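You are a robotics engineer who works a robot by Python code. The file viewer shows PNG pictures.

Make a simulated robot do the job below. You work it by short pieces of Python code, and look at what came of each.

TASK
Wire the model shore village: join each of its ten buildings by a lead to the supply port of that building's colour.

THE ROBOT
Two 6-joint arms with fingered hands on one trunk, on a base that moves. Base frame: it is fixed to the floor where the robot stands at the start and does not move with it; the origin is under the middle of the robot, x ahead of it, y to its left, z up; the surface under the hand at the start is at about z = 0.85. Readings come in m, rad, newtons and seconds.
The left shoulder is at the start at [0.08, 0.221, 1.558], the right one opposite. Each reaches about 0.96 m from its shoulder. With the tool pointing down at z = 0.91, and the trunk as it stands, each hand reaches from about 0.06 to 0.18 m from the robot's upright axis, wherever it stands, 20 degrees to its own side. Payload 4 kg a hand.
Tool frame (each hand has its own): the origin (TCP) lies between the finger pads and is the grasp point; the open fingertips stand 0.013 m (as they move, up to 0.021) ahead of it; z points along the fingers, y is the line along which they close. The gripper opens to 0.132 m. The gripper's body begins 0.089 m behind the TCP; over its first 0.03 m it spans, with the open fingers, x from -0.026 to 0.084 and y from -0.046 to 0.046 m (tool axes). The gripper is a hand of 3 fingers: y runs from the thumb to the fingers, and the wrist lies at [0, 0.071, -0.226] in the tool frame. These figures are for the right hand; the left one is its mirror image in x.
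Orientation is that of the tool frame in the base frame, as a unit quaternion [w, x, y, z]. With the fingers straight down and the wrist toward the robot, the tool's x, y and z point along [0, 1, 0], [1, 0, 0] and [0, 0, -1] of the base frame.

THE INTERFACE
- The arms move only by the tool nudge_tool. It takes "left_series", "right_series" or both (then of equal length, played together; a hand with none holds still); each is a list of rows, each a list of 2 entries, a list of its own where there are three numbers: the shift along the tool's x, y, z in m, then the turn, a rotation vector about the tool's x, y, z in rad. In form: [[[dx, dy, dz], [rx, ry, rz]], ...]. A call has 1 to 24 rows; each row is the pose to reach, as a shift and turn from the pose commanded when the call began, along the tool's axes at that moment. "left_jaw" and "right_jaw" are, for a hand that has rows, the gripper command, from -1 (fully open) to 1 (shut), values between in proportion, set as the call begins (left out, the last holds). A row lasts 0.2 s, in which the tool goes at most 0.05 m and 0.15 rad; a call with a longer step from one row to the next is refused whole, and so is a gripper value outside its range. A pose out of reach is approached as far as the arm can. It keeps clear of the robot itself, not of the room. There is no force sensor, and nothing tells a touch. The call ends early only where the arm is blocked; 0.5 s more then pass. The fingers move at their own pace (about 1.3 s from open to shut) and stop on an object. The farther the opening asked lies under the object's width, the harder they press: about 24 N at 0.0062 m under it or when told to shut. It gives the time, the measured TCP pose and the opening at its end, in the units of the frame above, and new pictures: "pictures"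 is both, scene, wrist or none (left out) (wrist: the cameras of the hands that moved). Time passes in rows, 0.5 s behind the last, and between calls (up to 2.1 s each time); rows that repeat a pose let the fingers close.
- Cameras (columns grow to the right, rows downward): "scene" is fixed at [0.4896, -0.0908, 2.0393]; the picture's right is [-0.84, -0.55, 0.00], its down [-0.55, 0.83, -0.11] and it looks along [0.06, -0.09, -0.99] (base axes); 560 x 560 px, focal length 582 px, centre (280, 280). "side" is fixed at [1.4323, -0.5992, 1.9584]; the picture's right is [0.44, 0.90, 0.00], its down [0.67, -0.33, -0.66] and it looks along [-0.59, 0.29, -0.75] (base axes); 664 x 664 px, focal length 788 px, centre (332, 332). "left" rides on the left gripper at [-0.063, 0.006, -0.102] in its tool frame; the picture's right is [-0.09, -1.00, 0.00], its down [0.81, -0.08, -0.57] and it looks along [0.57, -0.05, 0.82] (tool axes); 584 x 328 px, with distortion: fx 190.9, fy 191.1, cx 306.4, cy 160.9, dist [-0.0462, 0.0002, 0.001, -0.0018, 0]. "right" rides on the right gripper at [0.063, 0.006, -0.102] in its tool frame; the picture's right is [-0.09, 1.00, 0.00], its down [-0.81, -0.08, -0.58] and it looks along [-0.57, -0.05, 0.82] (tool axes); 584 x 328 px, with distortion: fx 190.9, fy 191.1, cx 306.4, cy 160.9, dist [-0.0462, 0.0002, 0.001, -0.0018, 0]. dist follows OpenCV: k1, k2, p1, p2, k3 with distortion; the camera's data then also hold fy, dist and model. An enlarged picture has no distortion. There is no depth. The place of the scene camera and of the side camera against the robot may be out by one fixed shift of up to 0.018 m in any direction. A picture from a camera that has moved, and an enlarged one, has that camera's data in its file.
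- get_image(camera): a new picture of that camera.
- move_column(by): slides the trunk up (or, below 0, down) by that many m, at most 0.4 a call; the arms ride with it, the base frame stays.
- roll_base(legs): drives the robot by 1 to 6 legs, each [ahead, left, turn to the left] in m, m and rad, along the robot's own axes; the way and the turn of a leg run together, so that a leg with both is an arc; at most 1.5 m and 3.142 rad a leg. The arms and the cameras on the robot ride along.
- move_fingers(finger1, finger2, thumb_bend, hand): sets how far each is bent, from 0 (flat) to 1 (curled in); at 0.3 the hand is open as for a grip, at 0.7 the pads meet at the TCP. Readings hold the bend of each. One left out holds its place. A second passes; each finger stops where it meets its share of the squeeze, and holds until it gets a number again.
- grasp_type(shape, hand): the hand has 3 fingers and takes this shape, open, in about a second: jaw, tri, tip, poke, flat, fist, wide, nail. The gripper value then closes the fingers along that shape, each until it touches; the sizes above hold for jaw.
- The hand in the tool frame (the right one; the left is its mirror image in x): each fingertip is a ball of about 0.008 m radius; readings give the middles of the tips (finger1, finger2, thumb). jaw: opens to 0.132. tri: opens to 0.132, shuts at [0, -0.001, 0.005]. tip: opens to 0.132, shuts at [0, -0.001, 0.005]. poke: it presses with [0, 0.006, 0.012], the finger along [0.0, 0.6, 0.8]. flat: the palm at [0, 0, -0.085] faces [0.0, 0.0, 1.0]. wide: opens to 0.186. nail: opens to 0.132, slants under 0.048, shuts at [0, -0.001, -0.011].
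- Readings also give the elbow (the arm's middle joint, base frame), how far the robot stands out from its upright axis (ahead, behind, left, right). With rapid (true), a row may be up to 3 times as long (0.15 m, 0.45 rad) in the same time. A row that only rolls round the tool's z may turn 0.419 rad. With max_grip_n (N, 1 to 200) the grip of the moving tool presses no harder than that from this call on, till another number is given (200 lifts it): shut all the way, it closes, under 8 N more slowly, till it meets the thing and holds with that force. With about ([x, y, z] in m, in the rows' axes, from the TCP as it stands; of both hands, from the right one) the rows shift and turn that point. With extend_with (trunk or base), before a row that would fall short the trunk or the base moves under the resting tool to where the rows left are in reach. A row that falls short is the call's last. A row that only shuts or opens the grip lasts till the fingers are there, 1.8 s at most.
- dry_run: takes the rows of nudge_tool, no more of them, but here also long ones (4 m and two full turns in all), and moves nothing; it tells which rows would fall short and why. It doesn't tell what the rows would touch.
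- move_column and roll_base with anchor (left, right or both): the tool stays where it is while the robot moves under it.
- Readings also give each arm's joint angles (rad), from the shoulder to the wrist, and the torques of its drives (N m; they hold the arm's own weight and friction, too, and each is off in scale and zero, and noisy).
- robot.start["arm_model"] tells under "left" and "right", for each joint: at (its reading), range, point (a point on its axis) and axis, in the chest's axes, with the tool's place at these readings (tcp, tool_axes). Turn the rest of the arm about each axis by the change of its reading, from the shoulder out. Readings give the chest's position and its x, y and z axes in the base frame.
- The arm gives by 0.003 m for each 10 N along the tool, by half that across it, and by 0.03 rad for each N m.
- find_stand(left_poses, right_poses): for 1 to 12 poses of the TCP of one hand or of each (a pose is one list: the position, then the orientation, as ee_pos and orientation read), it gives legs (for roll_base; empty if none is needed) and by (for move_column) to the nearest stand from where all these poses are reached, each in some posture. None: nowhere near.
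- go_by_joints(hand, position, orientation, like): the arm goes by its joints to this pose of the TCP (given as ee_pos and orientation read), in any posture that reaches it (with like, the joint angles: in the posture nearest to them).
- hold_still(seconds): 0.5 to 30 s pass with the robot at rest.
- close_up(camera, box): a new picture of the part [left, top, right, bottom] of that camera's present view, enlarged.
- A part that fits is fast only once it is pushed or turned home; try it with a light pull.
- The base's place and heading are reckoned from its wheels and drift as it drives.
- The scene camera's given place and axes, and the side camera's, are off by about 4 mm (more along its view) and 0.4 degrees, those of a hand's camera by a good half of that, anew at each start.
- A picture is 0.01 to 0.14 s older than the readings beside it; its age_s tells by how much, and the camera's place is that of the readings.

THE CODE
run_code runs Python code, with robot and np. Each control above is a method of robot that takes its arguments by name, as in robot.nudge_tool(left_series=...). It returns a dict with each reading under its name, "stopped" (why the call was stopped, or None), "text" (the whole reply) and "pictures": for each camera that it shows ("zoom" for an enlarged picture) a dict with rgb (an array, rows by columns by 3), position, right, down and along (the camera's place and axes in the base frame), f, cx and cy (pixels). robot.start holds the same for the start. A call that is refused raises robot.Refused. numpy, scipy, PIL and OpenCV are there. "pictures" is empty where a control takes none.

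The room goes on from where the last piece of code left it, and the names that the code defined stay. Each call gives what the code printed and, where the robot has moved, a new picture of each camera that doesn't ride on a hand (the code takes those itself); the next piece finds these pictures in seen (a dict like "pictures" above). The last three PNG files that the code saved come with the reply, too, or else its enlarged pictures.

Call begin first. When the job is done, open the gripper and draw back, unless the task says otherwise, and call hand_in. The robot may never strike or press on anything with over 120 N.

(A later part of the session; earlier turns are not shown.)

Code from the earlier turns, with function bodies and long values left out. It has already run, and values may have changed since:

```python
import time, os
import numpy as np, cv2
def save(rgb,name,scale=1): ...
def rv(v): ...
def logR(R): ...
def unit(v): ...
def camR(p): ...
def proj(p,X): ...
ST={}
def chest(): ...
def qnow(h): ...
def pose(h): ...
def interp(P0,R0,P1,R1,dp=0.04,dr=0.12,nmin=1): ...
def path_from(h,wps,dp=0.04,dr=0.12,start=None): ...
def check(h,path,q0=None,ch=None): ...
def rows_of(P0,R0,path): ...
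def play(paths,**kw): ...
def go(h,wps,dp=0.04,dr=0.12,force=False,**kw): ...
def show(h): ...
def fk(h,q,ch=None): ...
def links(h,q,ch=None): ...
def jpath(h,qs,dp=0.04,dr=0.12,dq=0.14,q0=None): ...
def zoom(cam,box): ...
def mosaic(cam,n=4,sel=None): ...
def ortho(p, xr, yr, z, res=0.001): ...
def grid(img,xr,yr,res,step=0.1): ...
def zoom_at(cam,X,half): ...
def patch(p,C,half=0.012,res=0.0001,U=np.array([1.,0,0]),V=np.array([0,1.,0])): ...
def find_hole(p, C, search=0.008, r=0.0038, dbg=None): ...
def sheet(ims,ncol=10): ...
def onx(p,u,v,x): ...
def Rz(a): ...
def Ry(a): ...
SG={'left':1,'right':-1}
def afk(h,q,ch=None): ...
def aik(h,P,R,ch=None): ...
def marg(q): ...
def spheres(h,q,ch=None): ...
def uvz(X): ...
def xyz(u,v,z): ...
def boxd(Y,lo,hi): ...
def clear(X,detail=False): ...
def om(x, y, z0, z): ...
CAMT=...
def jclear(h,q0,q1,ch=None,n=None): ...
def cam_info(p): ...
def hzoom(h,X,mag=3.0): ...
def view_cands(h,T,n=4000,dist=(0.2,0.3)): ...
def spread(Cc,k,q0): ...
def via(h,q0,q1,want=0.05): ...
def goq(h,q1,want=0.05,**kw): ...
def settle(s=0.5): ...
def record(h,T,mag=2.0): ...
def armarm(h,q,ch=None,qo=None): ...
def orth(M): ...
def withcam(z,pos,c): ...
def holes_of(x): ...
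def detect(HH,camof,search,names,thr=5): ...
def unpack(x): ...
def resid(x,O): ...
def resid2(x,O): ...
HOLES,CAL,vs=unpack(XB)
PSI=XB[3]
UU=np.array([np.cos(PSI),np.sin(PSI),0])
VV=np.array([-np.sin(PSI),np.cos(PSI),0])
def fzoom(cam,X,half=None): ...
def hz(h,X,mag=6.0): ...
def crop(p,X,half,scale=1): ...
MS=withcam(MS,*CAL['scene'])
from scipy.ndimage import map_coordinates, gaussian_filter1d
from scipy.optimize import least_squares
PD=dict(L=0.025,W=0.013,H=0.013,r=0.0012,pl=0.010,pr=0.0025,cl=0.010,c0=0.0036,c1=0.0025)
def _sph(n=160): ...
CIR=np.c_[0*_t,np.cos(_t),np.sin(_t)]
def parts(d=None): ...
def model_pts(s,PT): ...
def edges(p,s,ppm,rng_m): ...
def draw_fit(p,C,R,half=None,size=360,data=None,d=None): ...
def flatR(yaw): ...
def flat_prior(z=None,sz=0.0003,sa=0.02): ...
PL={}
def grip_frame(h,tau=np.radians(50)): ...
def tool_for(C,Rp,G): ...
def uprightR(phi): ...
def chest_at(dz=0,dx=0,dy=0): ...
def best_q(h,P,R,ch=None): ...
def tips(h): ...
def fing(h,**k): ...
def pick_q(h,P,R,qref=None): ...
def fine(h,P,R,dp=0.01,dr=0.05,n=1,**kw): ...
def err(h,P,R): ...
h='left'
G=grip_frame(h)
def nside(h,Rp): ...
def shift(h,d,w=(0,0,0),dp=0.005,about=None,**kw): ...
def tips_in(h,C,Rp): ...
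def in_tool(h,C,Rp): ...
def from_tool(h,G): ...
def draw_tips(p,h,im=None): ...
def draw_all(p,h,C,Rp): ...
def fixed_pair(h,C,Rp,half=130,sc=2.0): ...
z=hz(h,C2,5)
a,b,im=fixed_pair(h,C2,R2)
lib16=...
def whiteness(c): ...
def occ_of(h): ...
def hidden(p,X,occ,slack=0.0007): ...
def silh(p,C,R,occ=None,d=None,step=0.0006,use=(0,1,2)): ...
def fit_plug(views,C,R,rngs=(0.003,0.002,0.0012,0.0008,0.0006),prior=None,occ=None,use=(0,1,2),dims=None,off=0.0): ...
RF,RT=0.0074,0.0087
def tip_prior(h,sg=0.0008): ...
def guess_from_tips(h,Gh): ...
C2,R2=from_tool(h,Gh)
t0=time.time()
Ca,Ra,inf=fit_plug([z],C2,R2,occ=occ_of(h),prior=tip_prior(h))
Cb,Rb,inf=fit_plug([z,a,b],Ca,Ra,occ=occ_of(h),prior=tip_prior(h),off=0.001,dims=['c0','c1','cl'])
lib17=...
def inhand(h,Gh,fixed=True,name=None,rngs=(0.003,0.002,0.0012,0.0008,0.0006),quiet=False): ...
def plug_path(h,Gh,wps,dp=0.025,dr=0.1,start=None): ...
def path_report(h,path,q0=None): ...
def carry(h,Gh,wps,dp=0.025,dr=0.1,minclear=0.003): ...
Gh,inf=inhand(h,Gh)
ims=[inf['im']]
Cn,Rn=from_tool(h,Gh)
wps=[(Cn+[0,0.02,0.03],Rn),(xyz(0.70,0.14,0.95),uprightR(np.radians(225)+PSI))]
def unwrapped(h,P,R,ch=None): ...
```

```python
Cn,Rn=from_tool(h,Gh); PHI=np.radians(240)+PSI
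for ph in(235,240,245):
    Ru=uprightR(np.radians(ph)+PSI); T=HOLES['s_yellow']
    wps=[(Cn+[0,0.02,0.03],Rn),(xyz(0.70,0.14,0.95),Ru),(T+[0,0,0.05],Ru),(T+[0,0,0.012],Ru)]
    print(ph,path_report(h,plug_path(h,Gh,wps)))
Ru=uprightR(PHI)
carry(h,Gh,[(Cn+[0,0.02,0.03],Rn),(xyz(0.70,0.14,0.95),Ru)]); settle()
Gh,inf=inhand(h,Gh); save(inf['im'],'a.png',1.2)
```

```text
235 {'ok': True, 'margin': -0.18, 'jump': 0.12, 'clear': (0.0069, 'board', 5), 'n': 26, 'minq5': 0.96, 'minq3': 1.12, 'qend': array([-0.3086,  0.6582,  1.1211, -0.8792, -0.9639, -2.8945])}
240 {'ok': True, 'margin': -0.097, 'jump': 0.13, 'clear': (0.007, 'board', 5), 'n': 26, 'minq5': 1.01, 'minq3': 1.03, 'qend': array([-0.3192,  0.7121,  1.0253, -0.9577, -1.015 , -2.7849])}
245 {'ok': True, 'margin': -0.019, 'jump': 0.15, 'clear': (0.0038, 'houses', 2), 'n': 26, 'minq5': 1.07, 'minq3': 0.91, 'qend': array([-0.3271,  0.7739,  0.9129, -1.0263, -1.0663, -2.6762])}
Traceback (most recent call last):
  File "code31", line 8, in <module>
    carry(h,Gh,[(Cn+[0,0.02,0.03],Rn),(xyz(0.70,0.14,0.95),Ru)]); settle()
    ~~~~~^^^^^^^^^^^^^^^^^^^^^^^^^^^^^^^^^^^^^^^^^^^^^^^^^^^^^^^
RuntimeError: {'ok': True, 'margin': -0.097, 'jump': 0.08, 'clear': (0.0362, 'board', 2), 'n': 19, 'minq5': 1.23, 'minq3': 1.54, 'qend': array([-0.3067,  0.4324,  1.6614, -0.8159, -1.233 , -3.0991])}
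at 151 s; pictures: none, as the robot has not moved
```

```python
lib18=r'''
def plug_spheres(h,q,Gh,ch=None):
    P,R=afk(h,q,ch)[:2]; C=P+R@Gh[0]; a=R@Gh[1][:,0]
    return np.array([np.r_[C+a*s,r] for s,r in((0.0195,0.003),(0.006,0.009),(-0.006,0.009))])
def jreport(h,qs,Gh=None,q0=None,ch=None):
    q=qnow(h) if q0 is None else q0; worst=(9,); pw=(9,); aa=9; tr=[]
    for q1 in qs:
        n=max(2,int(np.abs(q1-q).max()/0.05)+1)
        for t in np.linspace(0,1,n):
            qq=q+(q1-q)*t; c=clear(spheres(h,qq,ch),True); worst=min(worst,c,key=lambda c:c[0]); aa=min(aa,armarm(h,qq,ch))
            if Gh is not None:
                ps=plug_spheres(h,qq,Gh,ch); pw=min(pw,clear(ps,True),key=lambda c:c[0]); tr.append(uvz(ps[1,:3]))
            else: tr.append(uvz(afk(h,qq,ch)[0]))
        q=q1
    tr=np.array(tr)
    return dict(clear=(round(float(worst[0]),3),)+tuple(worst[1:]),plug=(round(float(pw[0]),3),)+tuple(pw[1:]),armarm=round(float(aa),3),track=np.round(tr[np.linspace(0,len(tr)-1,7).astype(int)],3).tolist())
def branch_q(h,P,R,br,ch=None):
    s=aik(h,P,R,ch)
    return None if not s else s[0 if br=='A' else 1]
def cur_branch(h): return 'A' if qnow(h)[4]<0 else 'B'
'''
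open('/workdir/lib18.py','w').write(lib18); exec(lib18)
T=HOLES['s_yellow']; Ru=uprightR(np.radians(241)+PSI)
Ph,Rh=tool_for(T+[0,0,0.06],Ru,Gh); qh=branch_q(h,Ph,Rh,'A'); print(qh,marg(qh))
q1=branch_q(h,*tool_for(Cn+[0,0,0.05],Rn,Gh),'A')
print(jreport(h,[q1,qh],Gh))
```

```text
[-0.3207  0.7419  1.1122 -0.9183 -1.0932 -2.8771] 0.124902606806927
{'clear': (-0.007, 'board', np.int64(0)), 'plug': (-0.016, 'board', np.int64(1)), 'armarm': 0.36, 'track': [[0.688, 0.097, 0.898], [0.704, 0.097, 0.931], [0.727, 0.099, 0.896], [0.747, 0.104, 0.877], [0.765, 0.108, 0.878], [0.783, 0.105, 0.899], [0.798, 0.088, 0.939]]}
at 151 s; pictures: none, as the robot has not moved
```

```python
lib19=r'''
def solve_pos(h,X,c,q,ch=None):
    q=q.copy()
    for _ in range(25):
        P,R=afk(h,q,ch)[:2]; e=X-(P+R@c)
        if np.linalg.norm(e)<2e-5: return q,True
        J=np.zeros((3,3))
        for i in range(3):
            d=q.copy(); d[i]+=1e-4; P2,R2=afk(h,d,ch)[:2]; J[:,i]=(P2+R2@c-P-R@c)/1e-4
        dq=np.linalg.solve(J.T@J+1e-6*np.eye(3),J.T@e); s=np.abs(dq).max(); q[:3]+=dq*min(1,0.3/s)
    return q,False
def q_here(h):
    s=aik(h,*pose(h)); return min(s,key=lambda q:np.abs(q-qnow(h)).sum()) if s else qnow(h)
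def mixed(h,c,keys,q0=None,ch=None,dp=0.025,dr=0.1):
    """keys: list of (point, wrist joints or None); c: the point's place in the tool"""
    q=q_here(h) if q0 is None else q0.copy(); P,R=afk(h,q,ch)[:2]; X=P+R@c; out=[]; ok=True
    for X1,w1 in keys:
        X1=np.asarray(X1,float); w0=q[3:].copy(); w1=w0 if w1 is None else np.asarray(w1)
        n=max(1,int(np.ceil(np.linalg.norm(X1-X)/dp)),int(np.ceil(np.abs(w1-w0).max()/0.15)))
        while True:
            seg=[]; qq=q.copy(); o=True
            for k in range(1,n+1):
                qq[3:]=w0+(w1-w0)*k/n; qq,oo=solve_pos(h,X+(X1-X)*k/n,c,qq,ch); o&=oo; seg.append(qq.copy())
            ps=[afk(h,s,ch)[:2] for s in [q]+seg]
            mr=max(np.linalg.norm(logR(a[1].T@b[1])) for a,b in zip(ps,ps[1:])); mp=max(np.linalg.norm(a[0]-b[0]) for a,b in zip(ps,ps[1:]))
            if (mr<=dr and mp<=0.04) or not o: break
            n=int(np.ceil(n*max(mr/dr,mp/0.04)))+0
        ok&=o; out+=seg; q=seg[-1].copy(); X=X1
    return np.array(out),ok
def qreport(h,qs,Gh=None,ch=None):
    cl=min((clear(spheres(h,q,ch),True) for q in qs),key=lambda c:c[0])
    pw=(9,) if Gh is None else min((clear(plug_spheres(h,q,Gh,ch),True) for q in qs),key=lambda c:c[0])
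    return dict(n=len(qs),margin=round(min(marg(q) for q in qs),3),clear=(round(float(cl[0]),4),cl[1],int(cl[2])),plug=round(float(pw[0]),4),armarm=round(float(min(armarm(h,q,ch) for q in qs)),3),minq5=round(float(np.abs(qs[:,4]).min()),2))
def run_q(h,qs,Gh=None,minclear=0.003):
    rep=qreport(h,qs,Gh)
    if rep['margin']<0.03 or rep['clear'][0]<minclear or rep['plug']<-0.004 or rep['armarm']<0.03: raise RuntimeError(str(rep))
    return play({h:[afk(h,q)[:2] for q in qs]})
'''
open('/workdir/lib19.py','w').write(lib19); exec(lib19)
qs,ok=mixed(h,Gh[0],[(Cn+[0,0,0.04],None),(T+[0,0,0.06],qh[3:])]); print(ok,qreport(h,qs,Gh),qs[-1])
if ok:
    run_q(h,qs,Gh); settle()
    Gh,inf=inhand(h,Gh); save(inf['im'],'a.png',1.2); save(robot.get_image(camera=h)['pictures'][h]['rgb'],'b.png',1.5)
```

```text
True {'n': 24, 'margin': 0.125, 'clear': (0.0055, 'houses', 2), 'plug': 0.0372, 'armarm': 0.36, 'minq5': 1.09} [-0.3207  0.7418  1.1123 -0.9183 -1.0932 -2.8771]
inhand [-5.4  2.  10.3] turn vs last [ 3.3 -1.8  0.7] tips [ -7.5 -10.6   4.5] [-4.9 12.9  3.4] {0: (84, 105), 1: (55, 72), 2: (13, 20)} O [-0.9  0.6 -0.9] axis [-0.001 -0.036 -0.999]
at 157 s; pictures: scene, side, a.png, b.png
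```

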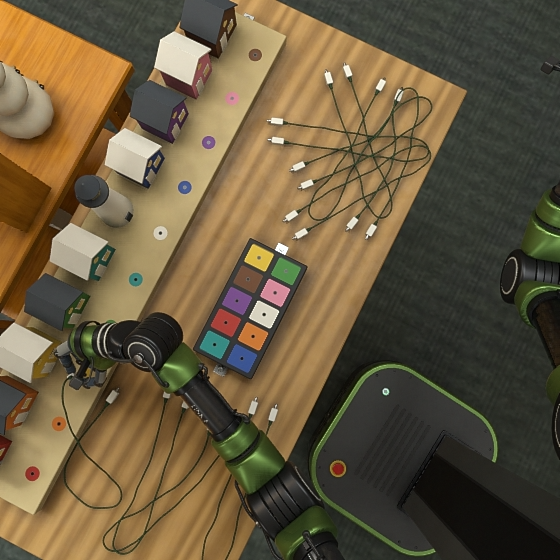

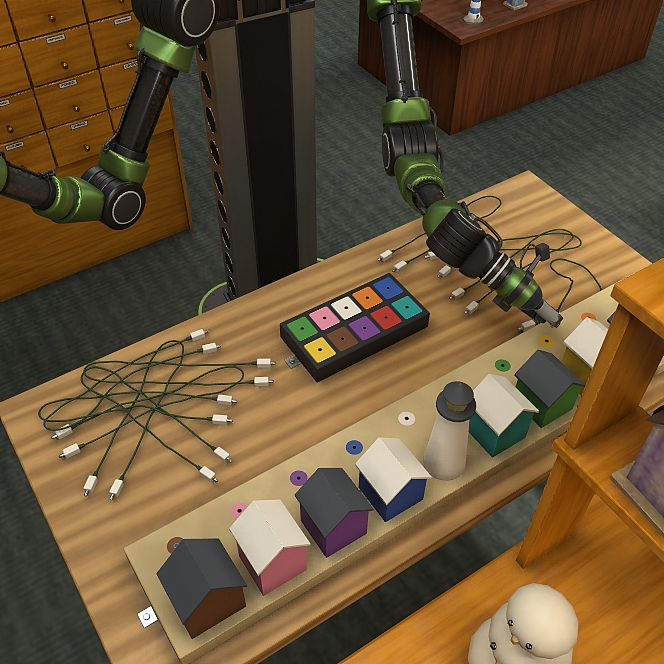

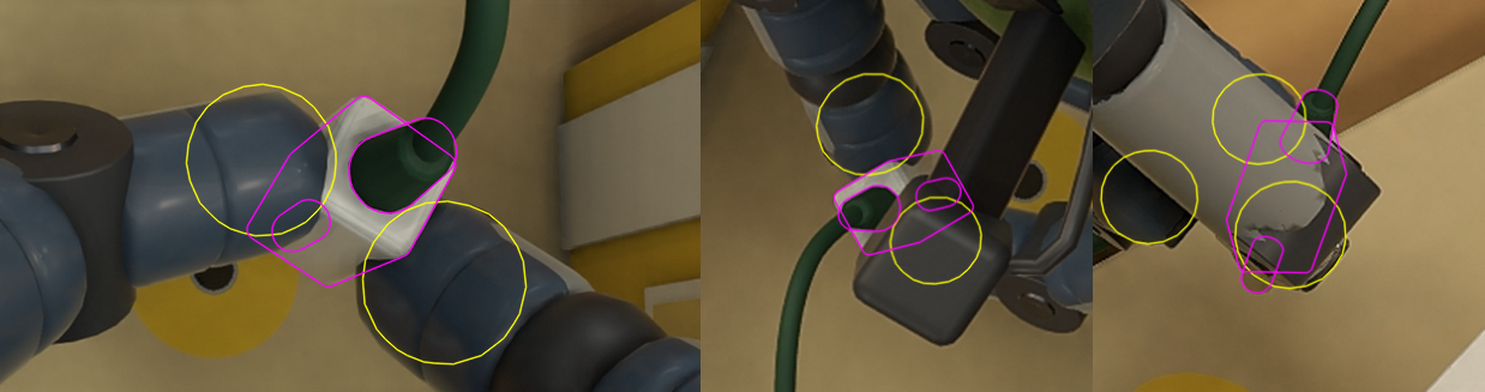

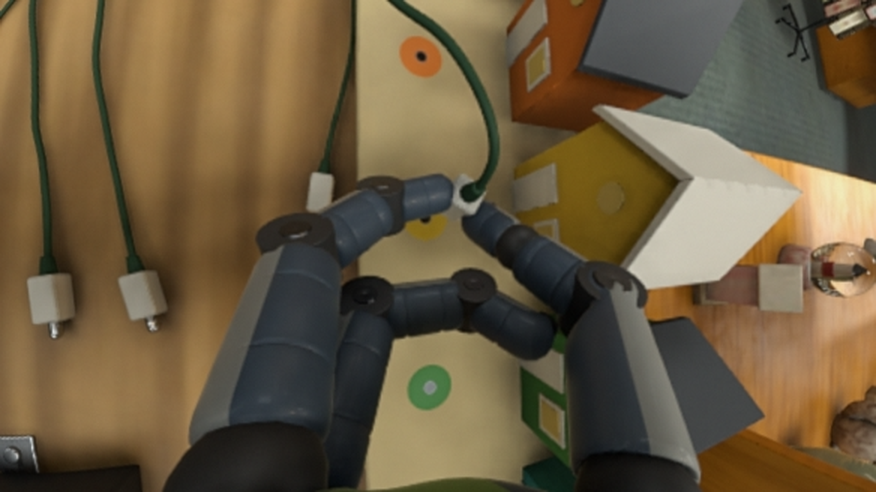

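```python
lib20=r'''
DONE={}
def hand_reg(h,names=None,Gh=None,search=0.003,maxn=4,maxd=0.30,sp=0.0007,sr=0.003,dbg=None,near=None):
    """correct the read tool pose from holes that the hand camera sees"""
    P,R=pose(h); t,Q=CAMT[h]; cam=withcam(dict(f=190.9,fy=191.1,cx=306.4,cy=160.9,dist=[-0.0462,0.0002,0.001,-0.0018,0]),P+R@t,R@Q); occ=occ_of(h)
    if Gh is not None:
        C,Rp=from_tool(h,Gh); occ=np.vstack([occ]+[np.r_[C+Rp[:,0]*s,0.008] for s in(-0.016,-0.008,0,0.008)])
    cand=[]; ring=np.array([[0,0,0],[.007,0,0],[-.007,0,0],[0,.007,0],[0,-.007,0]])
    for n in names or HOLES:
        if n in DONE: continue
        X=HOLES[n]; d=X-cam['position']
        if np.linalg.norm(d)>maxd or d@cam['along']<0.03 or -d[2]/np.linalg.norm(d)<0.4: continue
        u,v=proj(cam,X)[0]
        if not(15<u<569 and 15<v<313) or hidden(cam,X+ring,occ).any(): continue
        cand.append((np.linalg.norm(X-(P if near is None else near)),n))
    obs=[]
    for _,n in sorted(cand):
        if len(obs)>=maxn: break
        z=hz(h,HOLES[n],4); c,s=find_hole(z,HOLES[n],search,dbg=dbg)
        if c is not None and s>6: obs.append((n,unit(c-z['position'])@camR(z)))
    def res(x):
        P2=P+x[:3]; R2=rv(x[3:])@R; r=[]
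        for n,d in obs:
            e=(HOLES[n]-P2-R2@t)@(R2@Q); r+=list((e[:2]/e[2]-d[:2]/d[2])/0.0008)
        return np.r_[r,x[:3]/sp,x[3:]/sr]
    so=least_squares(res,np.zeros(6),x_scale=0.001,loss='soft_l1'); x=so.x
    return P+x[:3],rv(x[3:])@R,dict(x=x,names=[n for n,_ in obs],res=np.round(so.fun[:-6],1))
def pin_state(h,Gh,name,**kw):
    P,R,inf=hand_reg(h,Gh=Gh,**kw); C=P+R@Gh[0]; a=R@Gh[1][:,0]; tip=C+a*0.022-HOLES[name]
    print('pin tip mm',np.round(tip*1000,2),'tilt deg',np.round(np.degrees(np.cross([0,0,-1.],a))[:2],1),'reg',np.round(inf['x']*1000,1),inf['names'],inf['res'])
    return tip,a,inf
def align(h,Gh,tip,a,height,dp=0.004):
    C,Rp=from_tool(h,Gh); w=np.cross(a,[0,0,-1.])
    return shift(h,np.array([0,0,height])-tip,w,dp=dp,about=C+Rp[:,0]*0.022)
'''
open('/workdir/lib20.py','w').write(lib20); exec(lib20)
Gh1,inf=inhand(h,Gh,fixed=False); print(Gh1[0]+0.022*Gh1[1][:,0],Gh[0]+0.022*Gh[1][:,0], np.sqrt(np.diag(inf['cov']))[:6]*1000)
dbg=[]
tip,a_,inf=pin_state(h,Gh,'s_yellow',dbg=dbg); align(h,Gh,tip,a_,0.012); settle()
tip,a_,inf=pin_state(h,Gh,'s_yellow',dbg=dbg); align(h,Gh,tip,a_,0.004); settle()
Gh,inf=inhand(h,Gh); im=inf['im']
tip,a_,inf=pin_state(h,Gh,'s_yellow',dbg=dbg)
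save(im,'a.png',1.2); save(sheet(dbg),'b.png')
```

```text
inhand [-5.7  2.3 10. ] turn vs last [-0.9 -0.3 -1.2] tips [ -7.  -10.5   4.2] [-4.8 13.1  3.5] {0: (86, 105)} O [0. 0. 0.] axis [-0.022 -0.033 -0.999]
[0.008  0.0089 0.026 ] [0.0084 0.0082 0.0263] [0.1362 0.0666 0.3257 9.2089 2.9287 4.6782]
pin tip mm [ 0.94  0.37 37.17] tilt deg [-2.   0.1] reg [-0.6  0.7 -1.1  1.3  0.6 -0.9] ['s_green', 's_orange'] [-0.2 -0.2  0.   0.1]
pin tip mm [ 0.09 -1.37 10.01] tilt deg [0.1 0.3] reg [0. 0. 0. 0. 0. 0.] [] []
inhand [-5.5  2.1 10.3] turn vs last [-0.2  0.1 -0.1] tips [ -7.5 -10.5   4.4] [-4.9 12.9  3.4] {0: (81, 105), 1: (75, 97), 2: (16, 29)} O [-0.9  0.4 -0.5] axis [-0.001 -0.005 -1.   ]
pin tip mm [-0.07  0.74  6.73] tilt deg [-0.3  0.1] reg [0. 0. 0. 0. 0. 0.] [] []
at 161 s; pictures: scene, side, a.png, b.png
```

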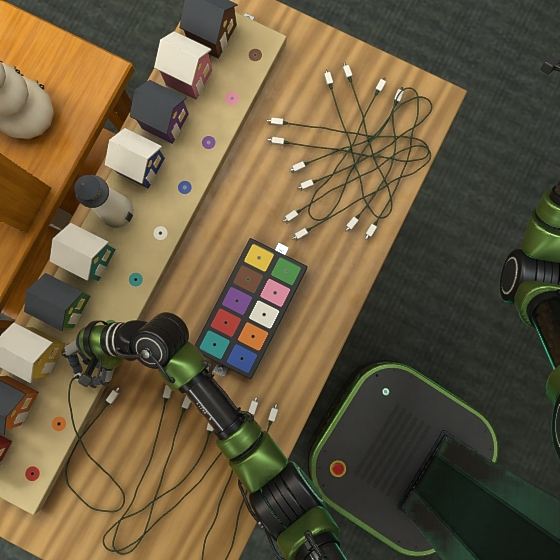

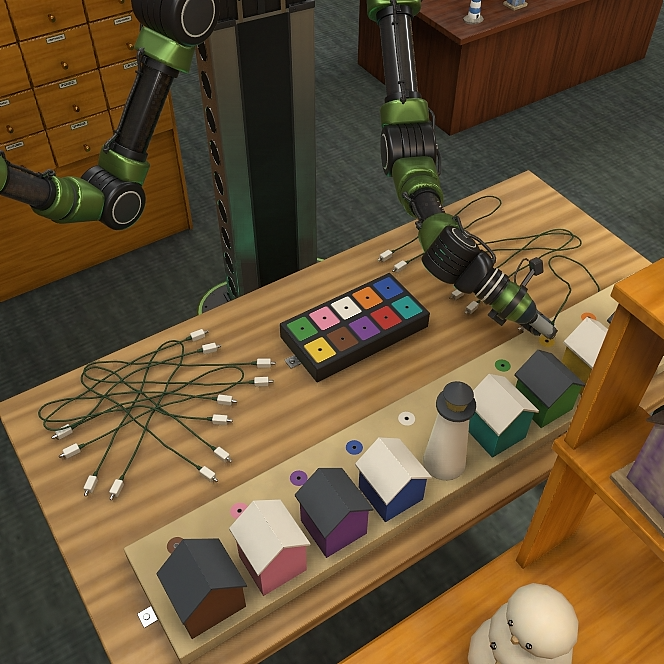

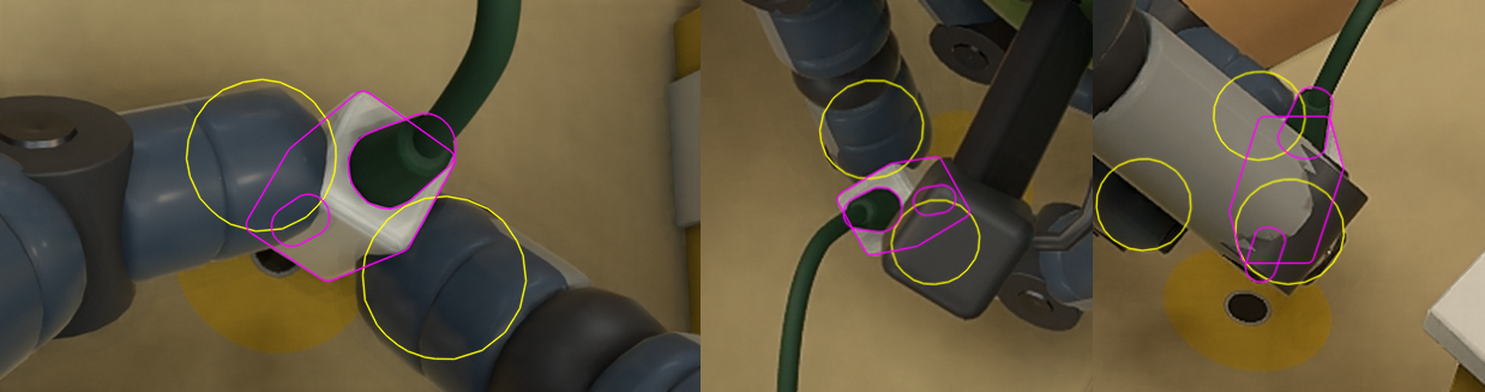

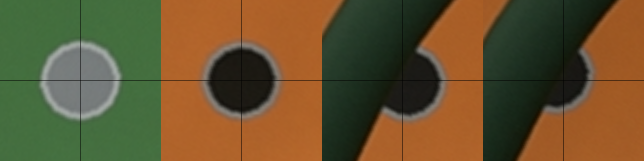

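```python
def prof_edge(p,C,dirv,r0,r1):
    s=np.arange(r0,r1,0.00005); uv=proj(p,C+s[:,None]*dirv)-.5
    v=np.stack([map_coordinates(p['rgb'][...,c].astype(np.float32),[uv[:,1],uv[:,0]],order=1) for c in range(3)],-1)
    g=np.linalg.norm(gaussian_filter1d(v,5,axis=0,order=1),axis=1); return s[g.argmax()]
for n in('s_red','s_green','s_blue','s_brown'): print(n,[round(prof_edge(MS,HOLES[n],d,0.008,0.02)*1000,2) for d in(UU,-UU,VV,-VV)],round(prof_edge(MS,HOLES[n],UU,0.0036,0.006)*1000,2))
for n in('p_teal','p_white','p_pink','p_yellow'): print(n,[round(prof_edge(MS,HOLES[n],d,0.012,0.029 if i<2 else 0.024)*1000,2) for i,d in enumerate((UU,-UU,VV,-VV))])
COL={}
for n in HOLES:
    im,A,B,_=patch(MS,HOLES[n],0.011,0.0005); COL[n]=np.median(im[np.hypot(A,B)>0.006],axis=0)
print({k:v.tolist() for k,v in COL.items()})
save(patch(MS,HOLES['p_white'],0.04,0.0001,UU,VV)[0],'a.png')
```

```text
s_red [np.float64(13.85), np.float64(13.95), np.float64(13.9), np.float64(13.95)] 4.0
s_green [np.float64(13.85), np.float64(13.95), np.float64(14.0), np.float64(13.9)] 4.05
s_blue [np.float64(13.8), np.float64(14.05), np.float64(14.05), np.float64(13.75)] 4.0
s_brown [np.float64(13.9), np.float64(14.0), np.float64(14.1), np.float64(13.8)] 4.05
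p_teal [np.float64(23.9), np.float64(24.2), np.float64(19.9), np.float64(20.15)]
p_white [np.float64(24.0), np.float64(24.2), np.float64(20.15), np.float64(20.2)]
p_pink [np.float64(24.0), np.float64(24.2), np.float64(20.0), np.float64(20.05)]
p_yellow [np.float64(23.95), np.float64(24.35), np.float64(20.1), np.float64(20.2)]
{'p_teal': [53.0, 135.0, 127.0], 'p_red': [166.0, 63.0, 55.0], 'p_purple': [116.0, 76.0, 133.0], 'p_brown': [109.0, 76.0, 56.0], 'p_yellow': [211.0, 179.0, 65.0], 'p_blue': [59.0, 84.0, 143.0], 'p_orange': [197.0, 116.0, 52.0], 'p_white': [211.0, 206.0, 188.0], 'p_pink': [208.0, 134.0, 150.0], 'p_green': [80.0, 138.0, 72.0], 's_red': [147.0, 50.0, 43.0], 's_orange': [174.0, 97.0, 41.0], 's_yellow': [181.0, 147.0, 46.0], 's_green': [70.0, 117.0, 59.0], 's_teal': [55.0, 125.0, 115.0], 's_white': [198.0, 191.0, 172.0], 's_blue': [68.0, 86.0, 137.0], 's_purple': [115.0, 79.0, 129.0], 's_pink': [197.0, 126.0, 139.0], 's_brown': [104.0, 74.0, 55.0]}
at 161 s; pictures: a.png
```

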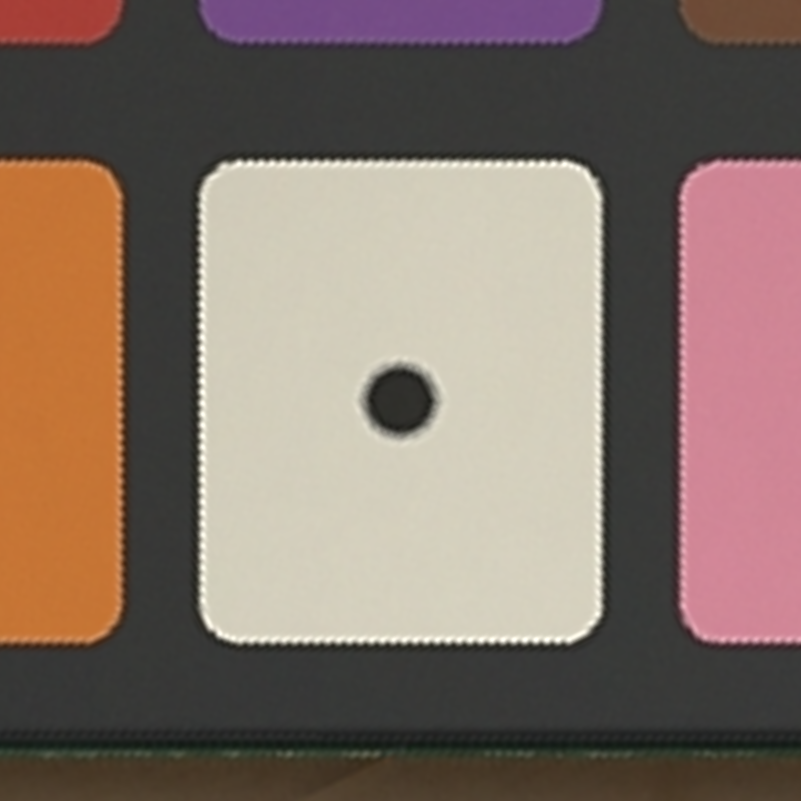

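```python
lib21=r'''
def outline(n):
    X=HOLES[n]
    if n[0]=='s':
        t=np.linspace(0,2*np.pi,72,endpoint=False); N=np.c_[np.cos(t),np.sin(t),0*t]; return X+N*0.0139-[0,0,0.0002],N
    P=[];N=[]
    for nn,tt,a,b in((UU,VV,.0241,.015),(-UU,VV,.0241,.015),(VV,UU,.0201,.019),(-VV,UU,.0201,.019)):
        for s in np.arange(-b,b+1e-6,0.002): P.append(X+nn*a+tt*s-[0,0,0.0003]); N.append(nn)
    return np.array(P),np.array(N)
def chroma(c): c=np.asarray(c,float)+2; return c/c.sum(-1,keepdims=True)
BOARDC=chroma([170,155,110])
def outline_edges(p,n,rg,occ):
    X,N=outline(n); uv=proj(p,X); H,W=p['rgb'].shape[:2]
    m=(uv[:,0]>6)&(uv[:,0]<W-6)&(uv[:,1]>6)&(uv[:,1]<H-6)&((X-p['position'])@p['along']>0.03)
    if occ is not None: m&=~hidden(p,X,occ)
    X,N=X[m],N[m]
    if not len(X): return X,N,np.zeros((0,3))
    ppm=p['f']/np.linalg.norm(HOLES[n]-p['position']); ds=0.00005; w=max(0.0002,1.2/ppm); ts=np.arange(-rg-4*w,rg+4*w,ds)
    uv=proj(p,(X[:,None]+ts[None,:,None]*N[:,None]).reshape(-1,3))-.5
    prof=np.stack([map_coordinates(p['rgb'][...,c].astype(np.float32),[uv[:,1],uv[:,0]],order=1,mode='nearest') for c in range(3)],-1).reshape(len(X),len(ts),3)
    g=np.linalg.norm(gaussian_filter1d(prof,w/ds,axis=1,order=1),axis=2)*w/ds*2.5; sm=gaussian_filter1d(prof,0.7*w/ds,axis=1); o=int(3*w/ds)
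    ins,outs=np.roll(sm,o,1),np.roll(sm,-o,1); ci=np.linalg.norm(chroma(ins)-chroma(COL[n]),axis=2)
    fi=np.exp(-(ci/0.11)**2)
    if n[0]=='s': fo=np.exp(-(np.linalg.norm(chroma(outs)-BOARDC,axis=2)/0.07)**2)*(outs.max(2)>45)*(ci<np.linalg.norm(chroma(outs)-chroma(COL[n]),axis=2))
    else: fo=np.exp(-(np.linalg.norm(chroma(outs)-1/3,axis=2)/0.09)**2)*(outs.max(2)<0.85*ins.max(2))
    sc=np.sqrt(g)*fi*fo; sc[:,np.abs(ts)>rg]=0; j=sc.argmax(1); ii=np.arange(len(X))
    for _ in range(8):
        j=np.clip(j,1,len(ts)-2); j=j+np.stack([g[ii,j-1],g[ii,j],g[ii,j+1]],1).argmax(1)-1
    ok=sc.max(1)>1.3
    return X[ok],N[ok],(X+ts[np.clip(j,0,len(ts)-1)][:,None]*N)[ok]
def hand_reg2(h,zs,Gh=None,rngs=(0.003,0.0012,0.0006),sp=0.001,sr=0.003,names=None):
    """zs: hand-camera pictures at the present rest; returns the tool pose corrected on discs and port fields"""
    P,R=pose(h); t,Q=CAMT[h]; occ0=occ_of(h)
    if Gh is not None:
        C,Rp=from_tool(h,Gh); occ0=np.vstack([occ0]+[np.r_[C+Rp[:,0]*s,0.0075] for s in(-0.016,-0.008,0,0.008)])
    x=np.zeros(6); names=names or [n for n in HOLES if np.linalg.norm(HOLES[n]-P)<0.26]
    for rg in rngs:
        W=rv(x[3:]); P2=P+x[:3]; R2=W@R; occ=occ0.copy(); occ[:,:3]=P2+(occ0[:,:3]-P)@W.T; D=[]
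        for z in zs:
            p=withcam(z,P2+R2@t,R2@Q)
            for n in names:
                X,N,E=outline_edges(p,n,rg,occ)
                if len(X)>=4: D.append((n,X,N,(E-p['position'])@camR(p)))
        if not D: return P,R,dict(x=x*0,cnt={},D=D)
        X=np.vstack([d[1] for d in D]); N=np.vstack([d[2] for d in D]); B=np.vstack([d[3] for d in D]); sg=0.00012*np.maximum(1,(np.linalg.norm(B,axis=1)/0.14)**2)
        def res(y):
            R3=rv(y[3:])@R; c=P+y[:3]+R3@t; d=B@(R3@Q).T; E=c+d*((X[:,2]-c[2])/d[:,2])[:,None]; r=((E-X)*N).sum(1)/sg; k=max(1,rg/0.0006)
            return np.r_[np.sign(r)*k*np.sqrt(np.log1p((r/k)**2))*0.7,y[:3]/sp,y[3:]/sr]
        so=least_squares(res,x,x_scale=0.001); x=so.x
    cnt={};k=0
    for n,Xn,_,_ in D: cnt[n]=cnt.get(n,0)+int((np.abs(so.fun[k:k+len(Xn)])<0.7).sum()); k+=len(Xn)
    return P+x[:3],rv(x[3:])@R,dict(x=x,cnt=cnt,D=D,sd=np.sqrt(np.diag(np.linalg.inv(so.jac.T@so.jac))))
def pin_state(h,Gh,name,z=None,quiet=False,rngs=(0.003,0.0012,0.0006)):
    C,Rp=from_tool(h,Gh); zs=[hz(h,HOLES[name],3.5),hz(h,HOLES[name],1.4)]
    P,R,inf=hand_reg2(h,zs,Gh,rngs); C=P+R@Gh[0]; Rp=R@Gh[1]; a=Rp[:,0]; tip=C+a*0.022-HOLES[name]
    if not quiet: print('pin tip mm',np.round(tip*1000,2),'tilt deg',np.round(np.degrees(np.cross([0,0,-1.],a))[:2],1),'reg',np.round(inf['x']*1000,1),inf['cnt'],'sd',np.round(inf.get('sd',np.zeros(3))[:3]*1000,2))
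    t,Q=CAMT[h]; p=withcam(zs[0],P+R@t,R@Q); im=np.ascontiguousarray(p['rgb']).copy()
    for V in parts():
        hl=cv2.convexHull(proj(p,C+V@Rp.T).astype(np.float32))[:,0]; cv2.polylines(im,[np.round((hl-.5)*16).astype(np.int32)],True,(255,0,255),1,cv2.LINE_AA,4)
    for uv in np.vstack([proj(p,outline(name)[0]),proj(p,HOLES[name]+CIR[::2,[1,2,0]]*0.004)]): cv2.circle(im,(int((uv[0]-.5)*16),int((uv[1]-.5)*16)),12,(0,255,255),-1,cv2.LINE_AA,4)
    inf['im']=im; inf['P'],inf['R']=P,R
    return tip,a,inf
'''
open('/workdir/lib21.py','w').write(lib21); exec(lib21)
t0=time.time(); tip,a_,inf=pin_state(h,Gh,'s_yellow'); print(time.time()-t0); save(inf['im'],'a.png',2)
```

```text
pin tip mm [-0.82  1.32  6.09] tilt deg [-0.2  0.1] reg [-0.7  0.5 -0.7  1.9  0.7  0.8] {'s_yellow': 52, 's_orange': 30, 's_green': 7} sd [0.11 0.06 0.12]
1.9239487648010254
at 161 s; pictures: a.png
```

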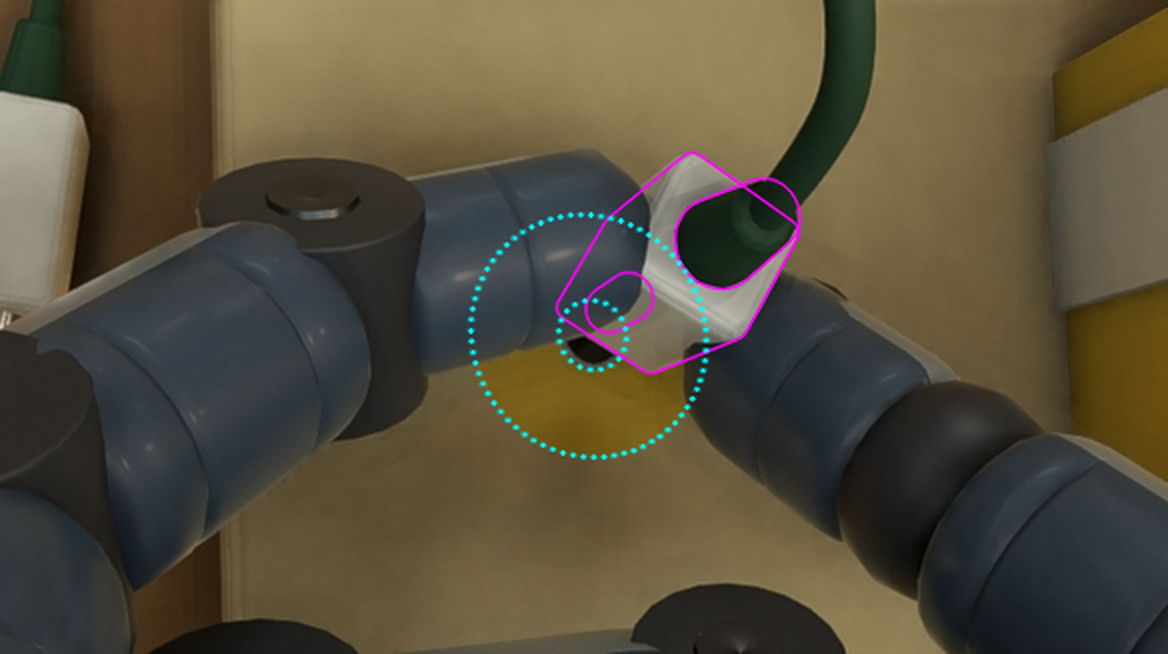

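```python
ims=[]
def stepto(h,name,height,turn=False):
    global Gh,tip,a_
    align(h,Gh,tip,a_ if turn else np.array([0,0,-1.]),height,dp=0.002); settle()
    Gh,inf=inhand(h,Gh,fixed=False,rngs=(0.0015,0.001,0.0006)); tip,a_,inf=pin_state(h,Gh,name); ims.append(inf['im']); print('   torques',ST[h+'_joint torques'])
for ht in(0.002,0.001,-0.003):
    stepto(h,'s_yellow',ht)
save(sheet(ims,2),'a.png')
```

```text
inhand [-5.5  2.2 10.3] turn vs last [-0.2 -0.4 -0.3] tips [ -7.4 -10.5   4.3] [-4.9 13.   3.4] {0: (85, 104)} O [0. 0. 0.] axis [-0.01  -0.009 -1.   ]
pin tip mm [-0.08 -0.06  1.62] tilt deg [-0.5  0.6] reg [0.5 0.6 0.5 0.6 0.  0.4] {'s_yellow': 42, 's_orange': 26} sd [0.14 0.07 0.32]
   torques [-0.91, 24.53, -0.1, 9.0, -0.72, 0.51, -0.18]
inhand [-5.5  2.2 10.3] turn vs last [-0. -0.  0.] tips [ -7.4 -10.5   4.3] [-5.  13.   3.4] {0: (84, 104)} O [0. 0. 0.] axis [-0.01 -0.01 -1.  ]
pin tip mm [ 0.5  -0.06  0.78] tilt deg [-0.5  0.6] reg [-0.4  0.5 -0.   0.2  0.   0.3] {'s_yellow': 43, 's_orange': 26} sd [0.14 0.06 0.32]
   torques [-1.12, 25.42, 0.23, 8.38, -0.79, 0.52, -0.2]
inhand [-5.7  2.1  9.8] turn vs last [-0.5  0.2  0.7] tips [ -7.  -10.5   4. ] [-4.2 13.   3.4] {0: (82, 106)} O [0. 0. 0.] axis [ 0.002 -0.009 -1.   ]
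pin tip mm [-0.28 -0.34 -2.02] tilt deg [-0.5 -0.1] reg [ 1.2  0.2 -0.  -0.2 -0.3  0.2] {'s_yellow': 38, 's_orange': 20} sd [0.14 0.06 0.33]
   torques [-1.21, 22.69, 0.54, 6.95, -0.38, 0.1, -0.1]
at 165 s; pictures: scene, side, a.png
```

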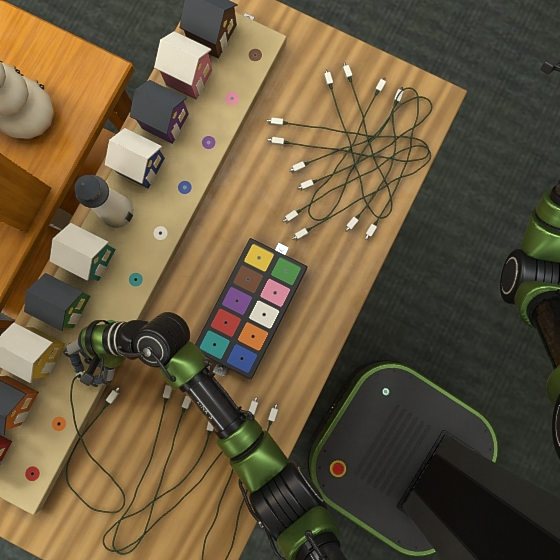

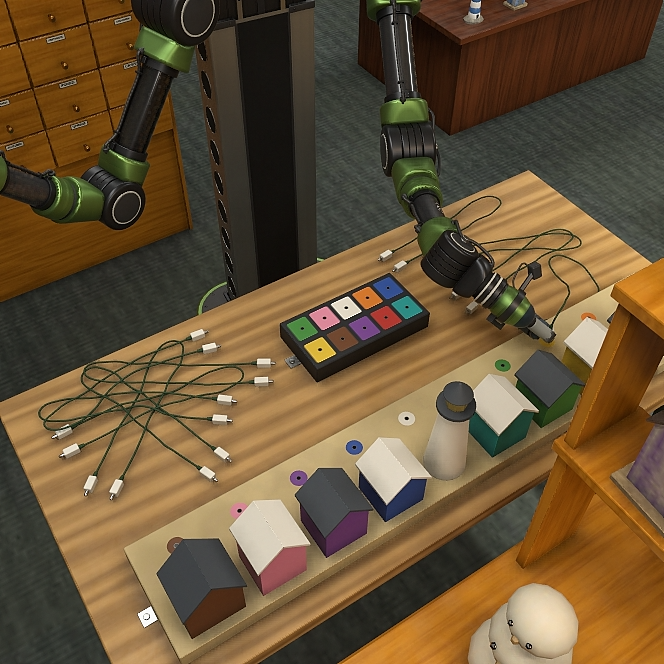

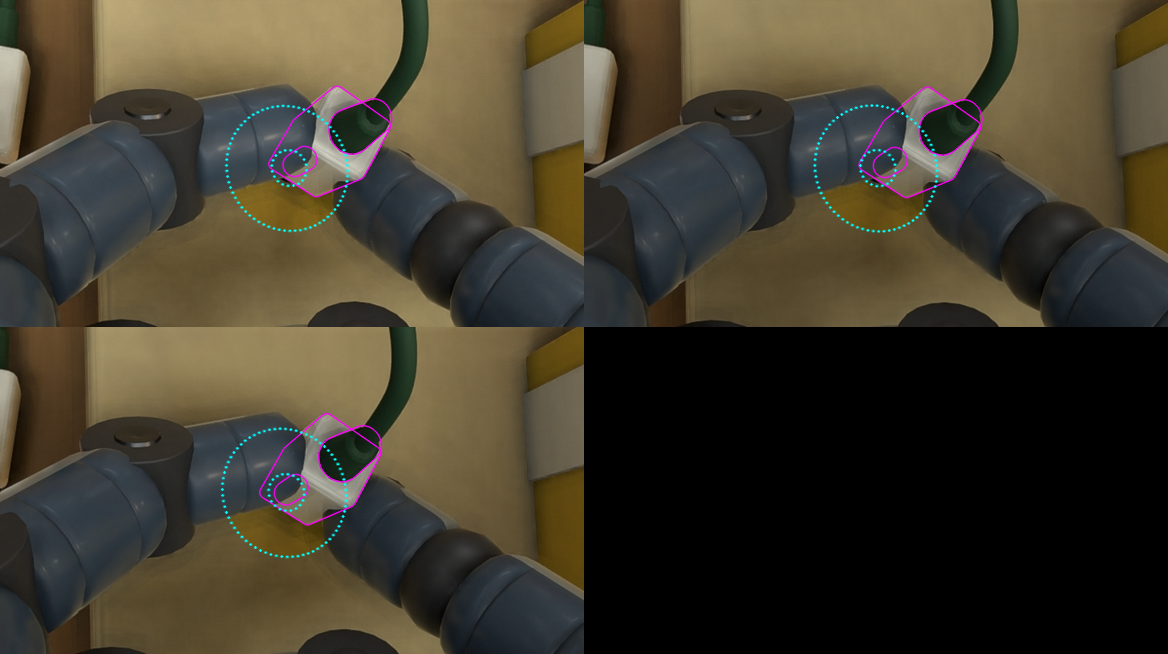

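```python
ims=[]
for k in range(2):
    shift(h,[0,0,-0.002]); settle()
    Gh,inf=inhand(h,Gh,fixed=False,rngs=(0.0015,0.001,0.0006)); tip,a_,inf=pin_state(h,Gh,'s_yellow'); ims.append(inf['im']); print('   torques',ST[h+'_joint torques'],tips(h)[[0,2]].ravel())
save(sheet(ims,2),'a.png')
C,Rp=from_tool(h,Gh); a,b,im=fixed_pair(h,C,Rp); save(im,'b.png')
```

```text
inhand [-5.8  2.1  9.4] turn vs last [ 0.   0.1 -0.2] tips [ -6.7 -10.5   3.9] [-4.  13.   3.2] {0: (84, 106)} O [0. 0. 0.] axis [ 0.003 -0.006 -1.   ]
pin tip mm [-0.4  -0.43 -2.57] tilt deg [-0.3 -0.1] reg [ 0.2  1.4  0.   0.4  0.  -0.6] {'s_yellow': 39, 's_orange': 22} sd [0.14 0.05 0.33]
   torques [-0.15, 21.85, 0.29, 6.18, -0.1, 0.05, 0.06] [-0.0127  0.0109  0.0028 -0.0001 -0.0091  0.0033]
inhand [-6.   2.1  9.2] turn vs last [-0.1  0.5 -0.5] tips [ -6.4 -10.4   3.8] [-3.9 13.1  3.2] {0: (85, 105)} O [0. 0. 0.] axis [-0.002  0.008 -1.   ]
pin tip mm [-0.3  -0.36 -3.96] tilt deg [0.5 0.1] reg [ 0.3  0.9 -0.2  0.5  0.  -1.9] {'s_yellow': 36, 's_orange': 21} sd [0.13 0.05 0.33]
   torques [-0.62, 20.7, 0.26, 5.43, 0.2, 0.06, 0.14] [-0.0127  0.0109  0.0028 -0.0001 -0.0091  0.0033]
at 167 s; pictures: scene, side, a.png, b.png
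```

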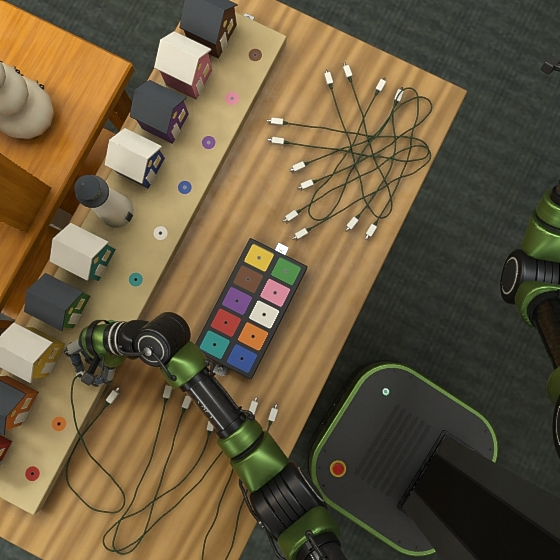

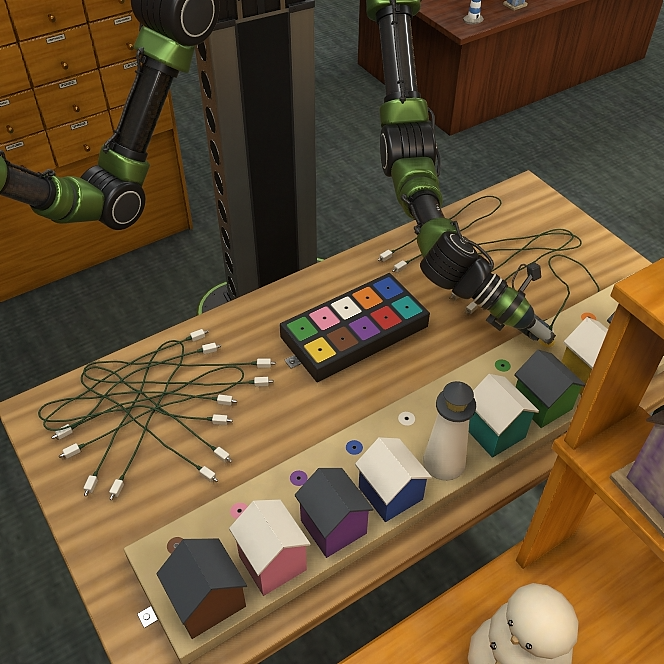

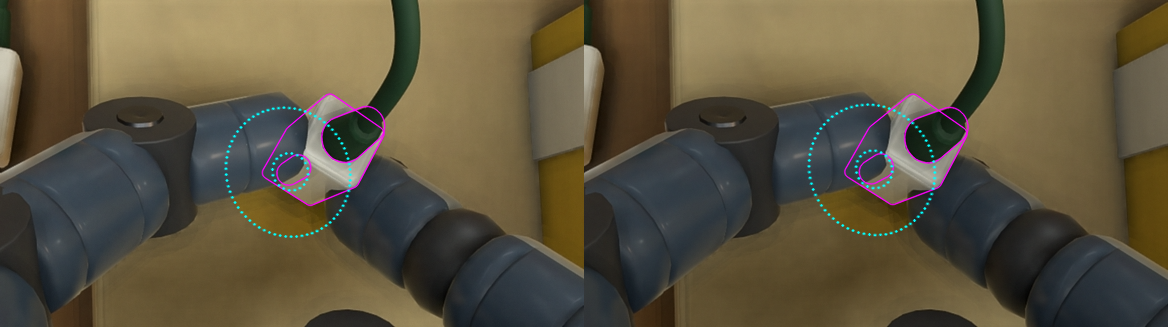

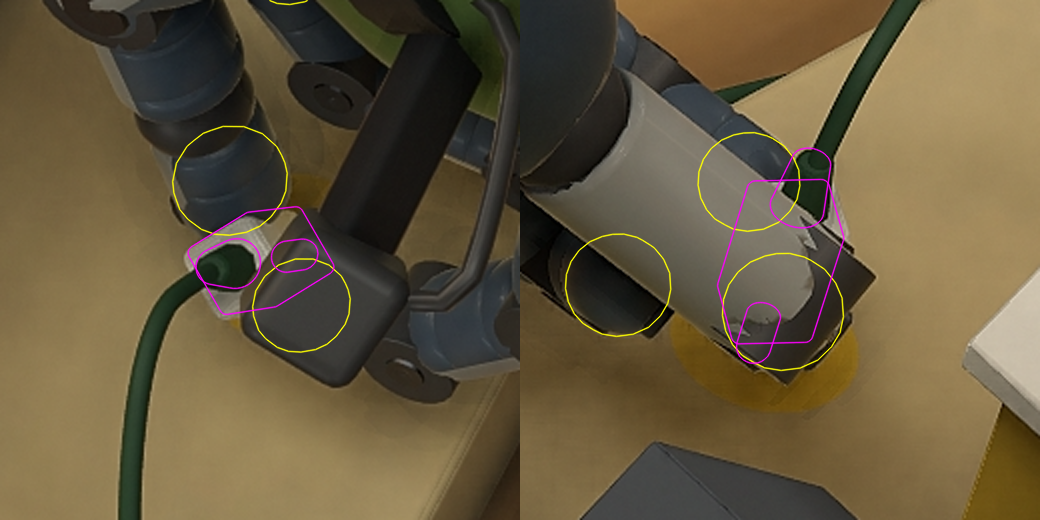

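```python
ims=[]
for k in range(5):
    shift(h,[0,0,-0.002]); settle()
    Gh,inf=inhand(h,Gh,fixed=False,rngs=(0.0015,0.001,0.0006)); tip,a_,inf=pin_state(h,Gh,'s_yellow'); ims.append(inf['im']); tq=ST[h+'_joint torques']; print('   torques',tq)
    if tq[1]<14.5 or tip[2]<-0.0097: break
save(sheet(ims,2),'a.png')
```

```text
inhand [-6.5  1.9  8.8] turn vs last [-0.3  1.9  0.1] tips [ -5.9 -10.4   3.6] [-3.3 13.1  3.2] {0: (83, 102)} O [0. 0. 0.] axis [ 0.014  0.038 -0.999]
pin tip mm [-0.59 -0.52 -3.57] tilt deg [ 2.3 -0.7] reg [ 0.   0.2  1.   2.   0.7 -3.8] {'s_yellow': 29, 's_orange': 17} sd [0.14 0.06 0.36]
   torques [-0.44, 18.74, 0.27, 5.23, 0.3, -0.16, 0.18]
inhand [-6.7  1.9  8.7] turn vs last [-0.1  0.8 -0.9] tips [ -5.5 -10.4   3.6] [-3.4 13.1  3.2] {0: (83, 100)} O [0. 0. 0.] axis [ 0.007  0.058 -0.998]
pin tip mm [-0.42 -0.39 -4.84] tilt deg [ 3.4 -0.4] reg [-0.5  0.4  0.7  1.   0.1  0.9] {'s_yellow': 28, 's_orange': 12} sd [0.15 0.07 0.38]
   torques [-0.23, 18.65, -0.11, 4.37, 0.71, -0.13, 0.35]
inhand [-7.3 -2.7  5.8] turn vs last [-5.1 -4.1 -4.2] tips [ -2.3 -11.7   3.6] [-0.2 13.7  1.9] {0: (90, 114)} O [0. 0. 0.] axis [-0.091  0.016 -0.996]
pin tip mm [-0.01 -0.53 -6.09] tilt deg [1.  5.2] reg [ 1.  -0.5  0.   0.8  0.2 -0. ] {'s_yellow': 32, 's_orange': 6} sd [0.13 0.05 0.31]
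   torques [-2.1, 22.58, 0.32, 6.03, 0.47, 1.26, 0.4]
inhand [-7.5 -0.1  5.3] turn vs last [3.8 2.5 1.8] tips [ -2.3 -10.9   2.6] [ 0.4 13.3  1.2] {0: (89, 107)} O [0. 0. 0.] axis [-0.042  0.048 -0.998]
pin tip mm [-0.41 -0.31 -6.84] tilt deg [2.8 2.4] reg [ 0.3  0.4 -0.4 -0.2  0.   0.4] {'s_yellow': 32, 's_orange': 6} sd [0.14 0.06 0.34]
   torques [-1.61, 19.89, 0.05, 4.32, 0.91, 0.6, 0.53]
inhand [-7.5  0.1  5.3] turn vs last [ 0.3  0.1 -0.1] tips [ -2.4 -10.8   2.6] [ 0.3 13.4  1.1] {0: (88, 110)} O [0. 0. 0.] axis [-0.041  0.051 -0.998]
pin tip mm [-0.43 -0.22 -7.84] tilt deg [2.9 2.4] reg [-0.3  0.1 -0.8  0.1  0.1  0.9] {'s_yellow': 34, 's_orange': 5} sd [0.13 0.06 0.32]
   torques [-1.81, 19.94, 0.1, 5.26, 1.07, 0.71, 0.65]
at 173 s; pictures: scene, side, a.png
```

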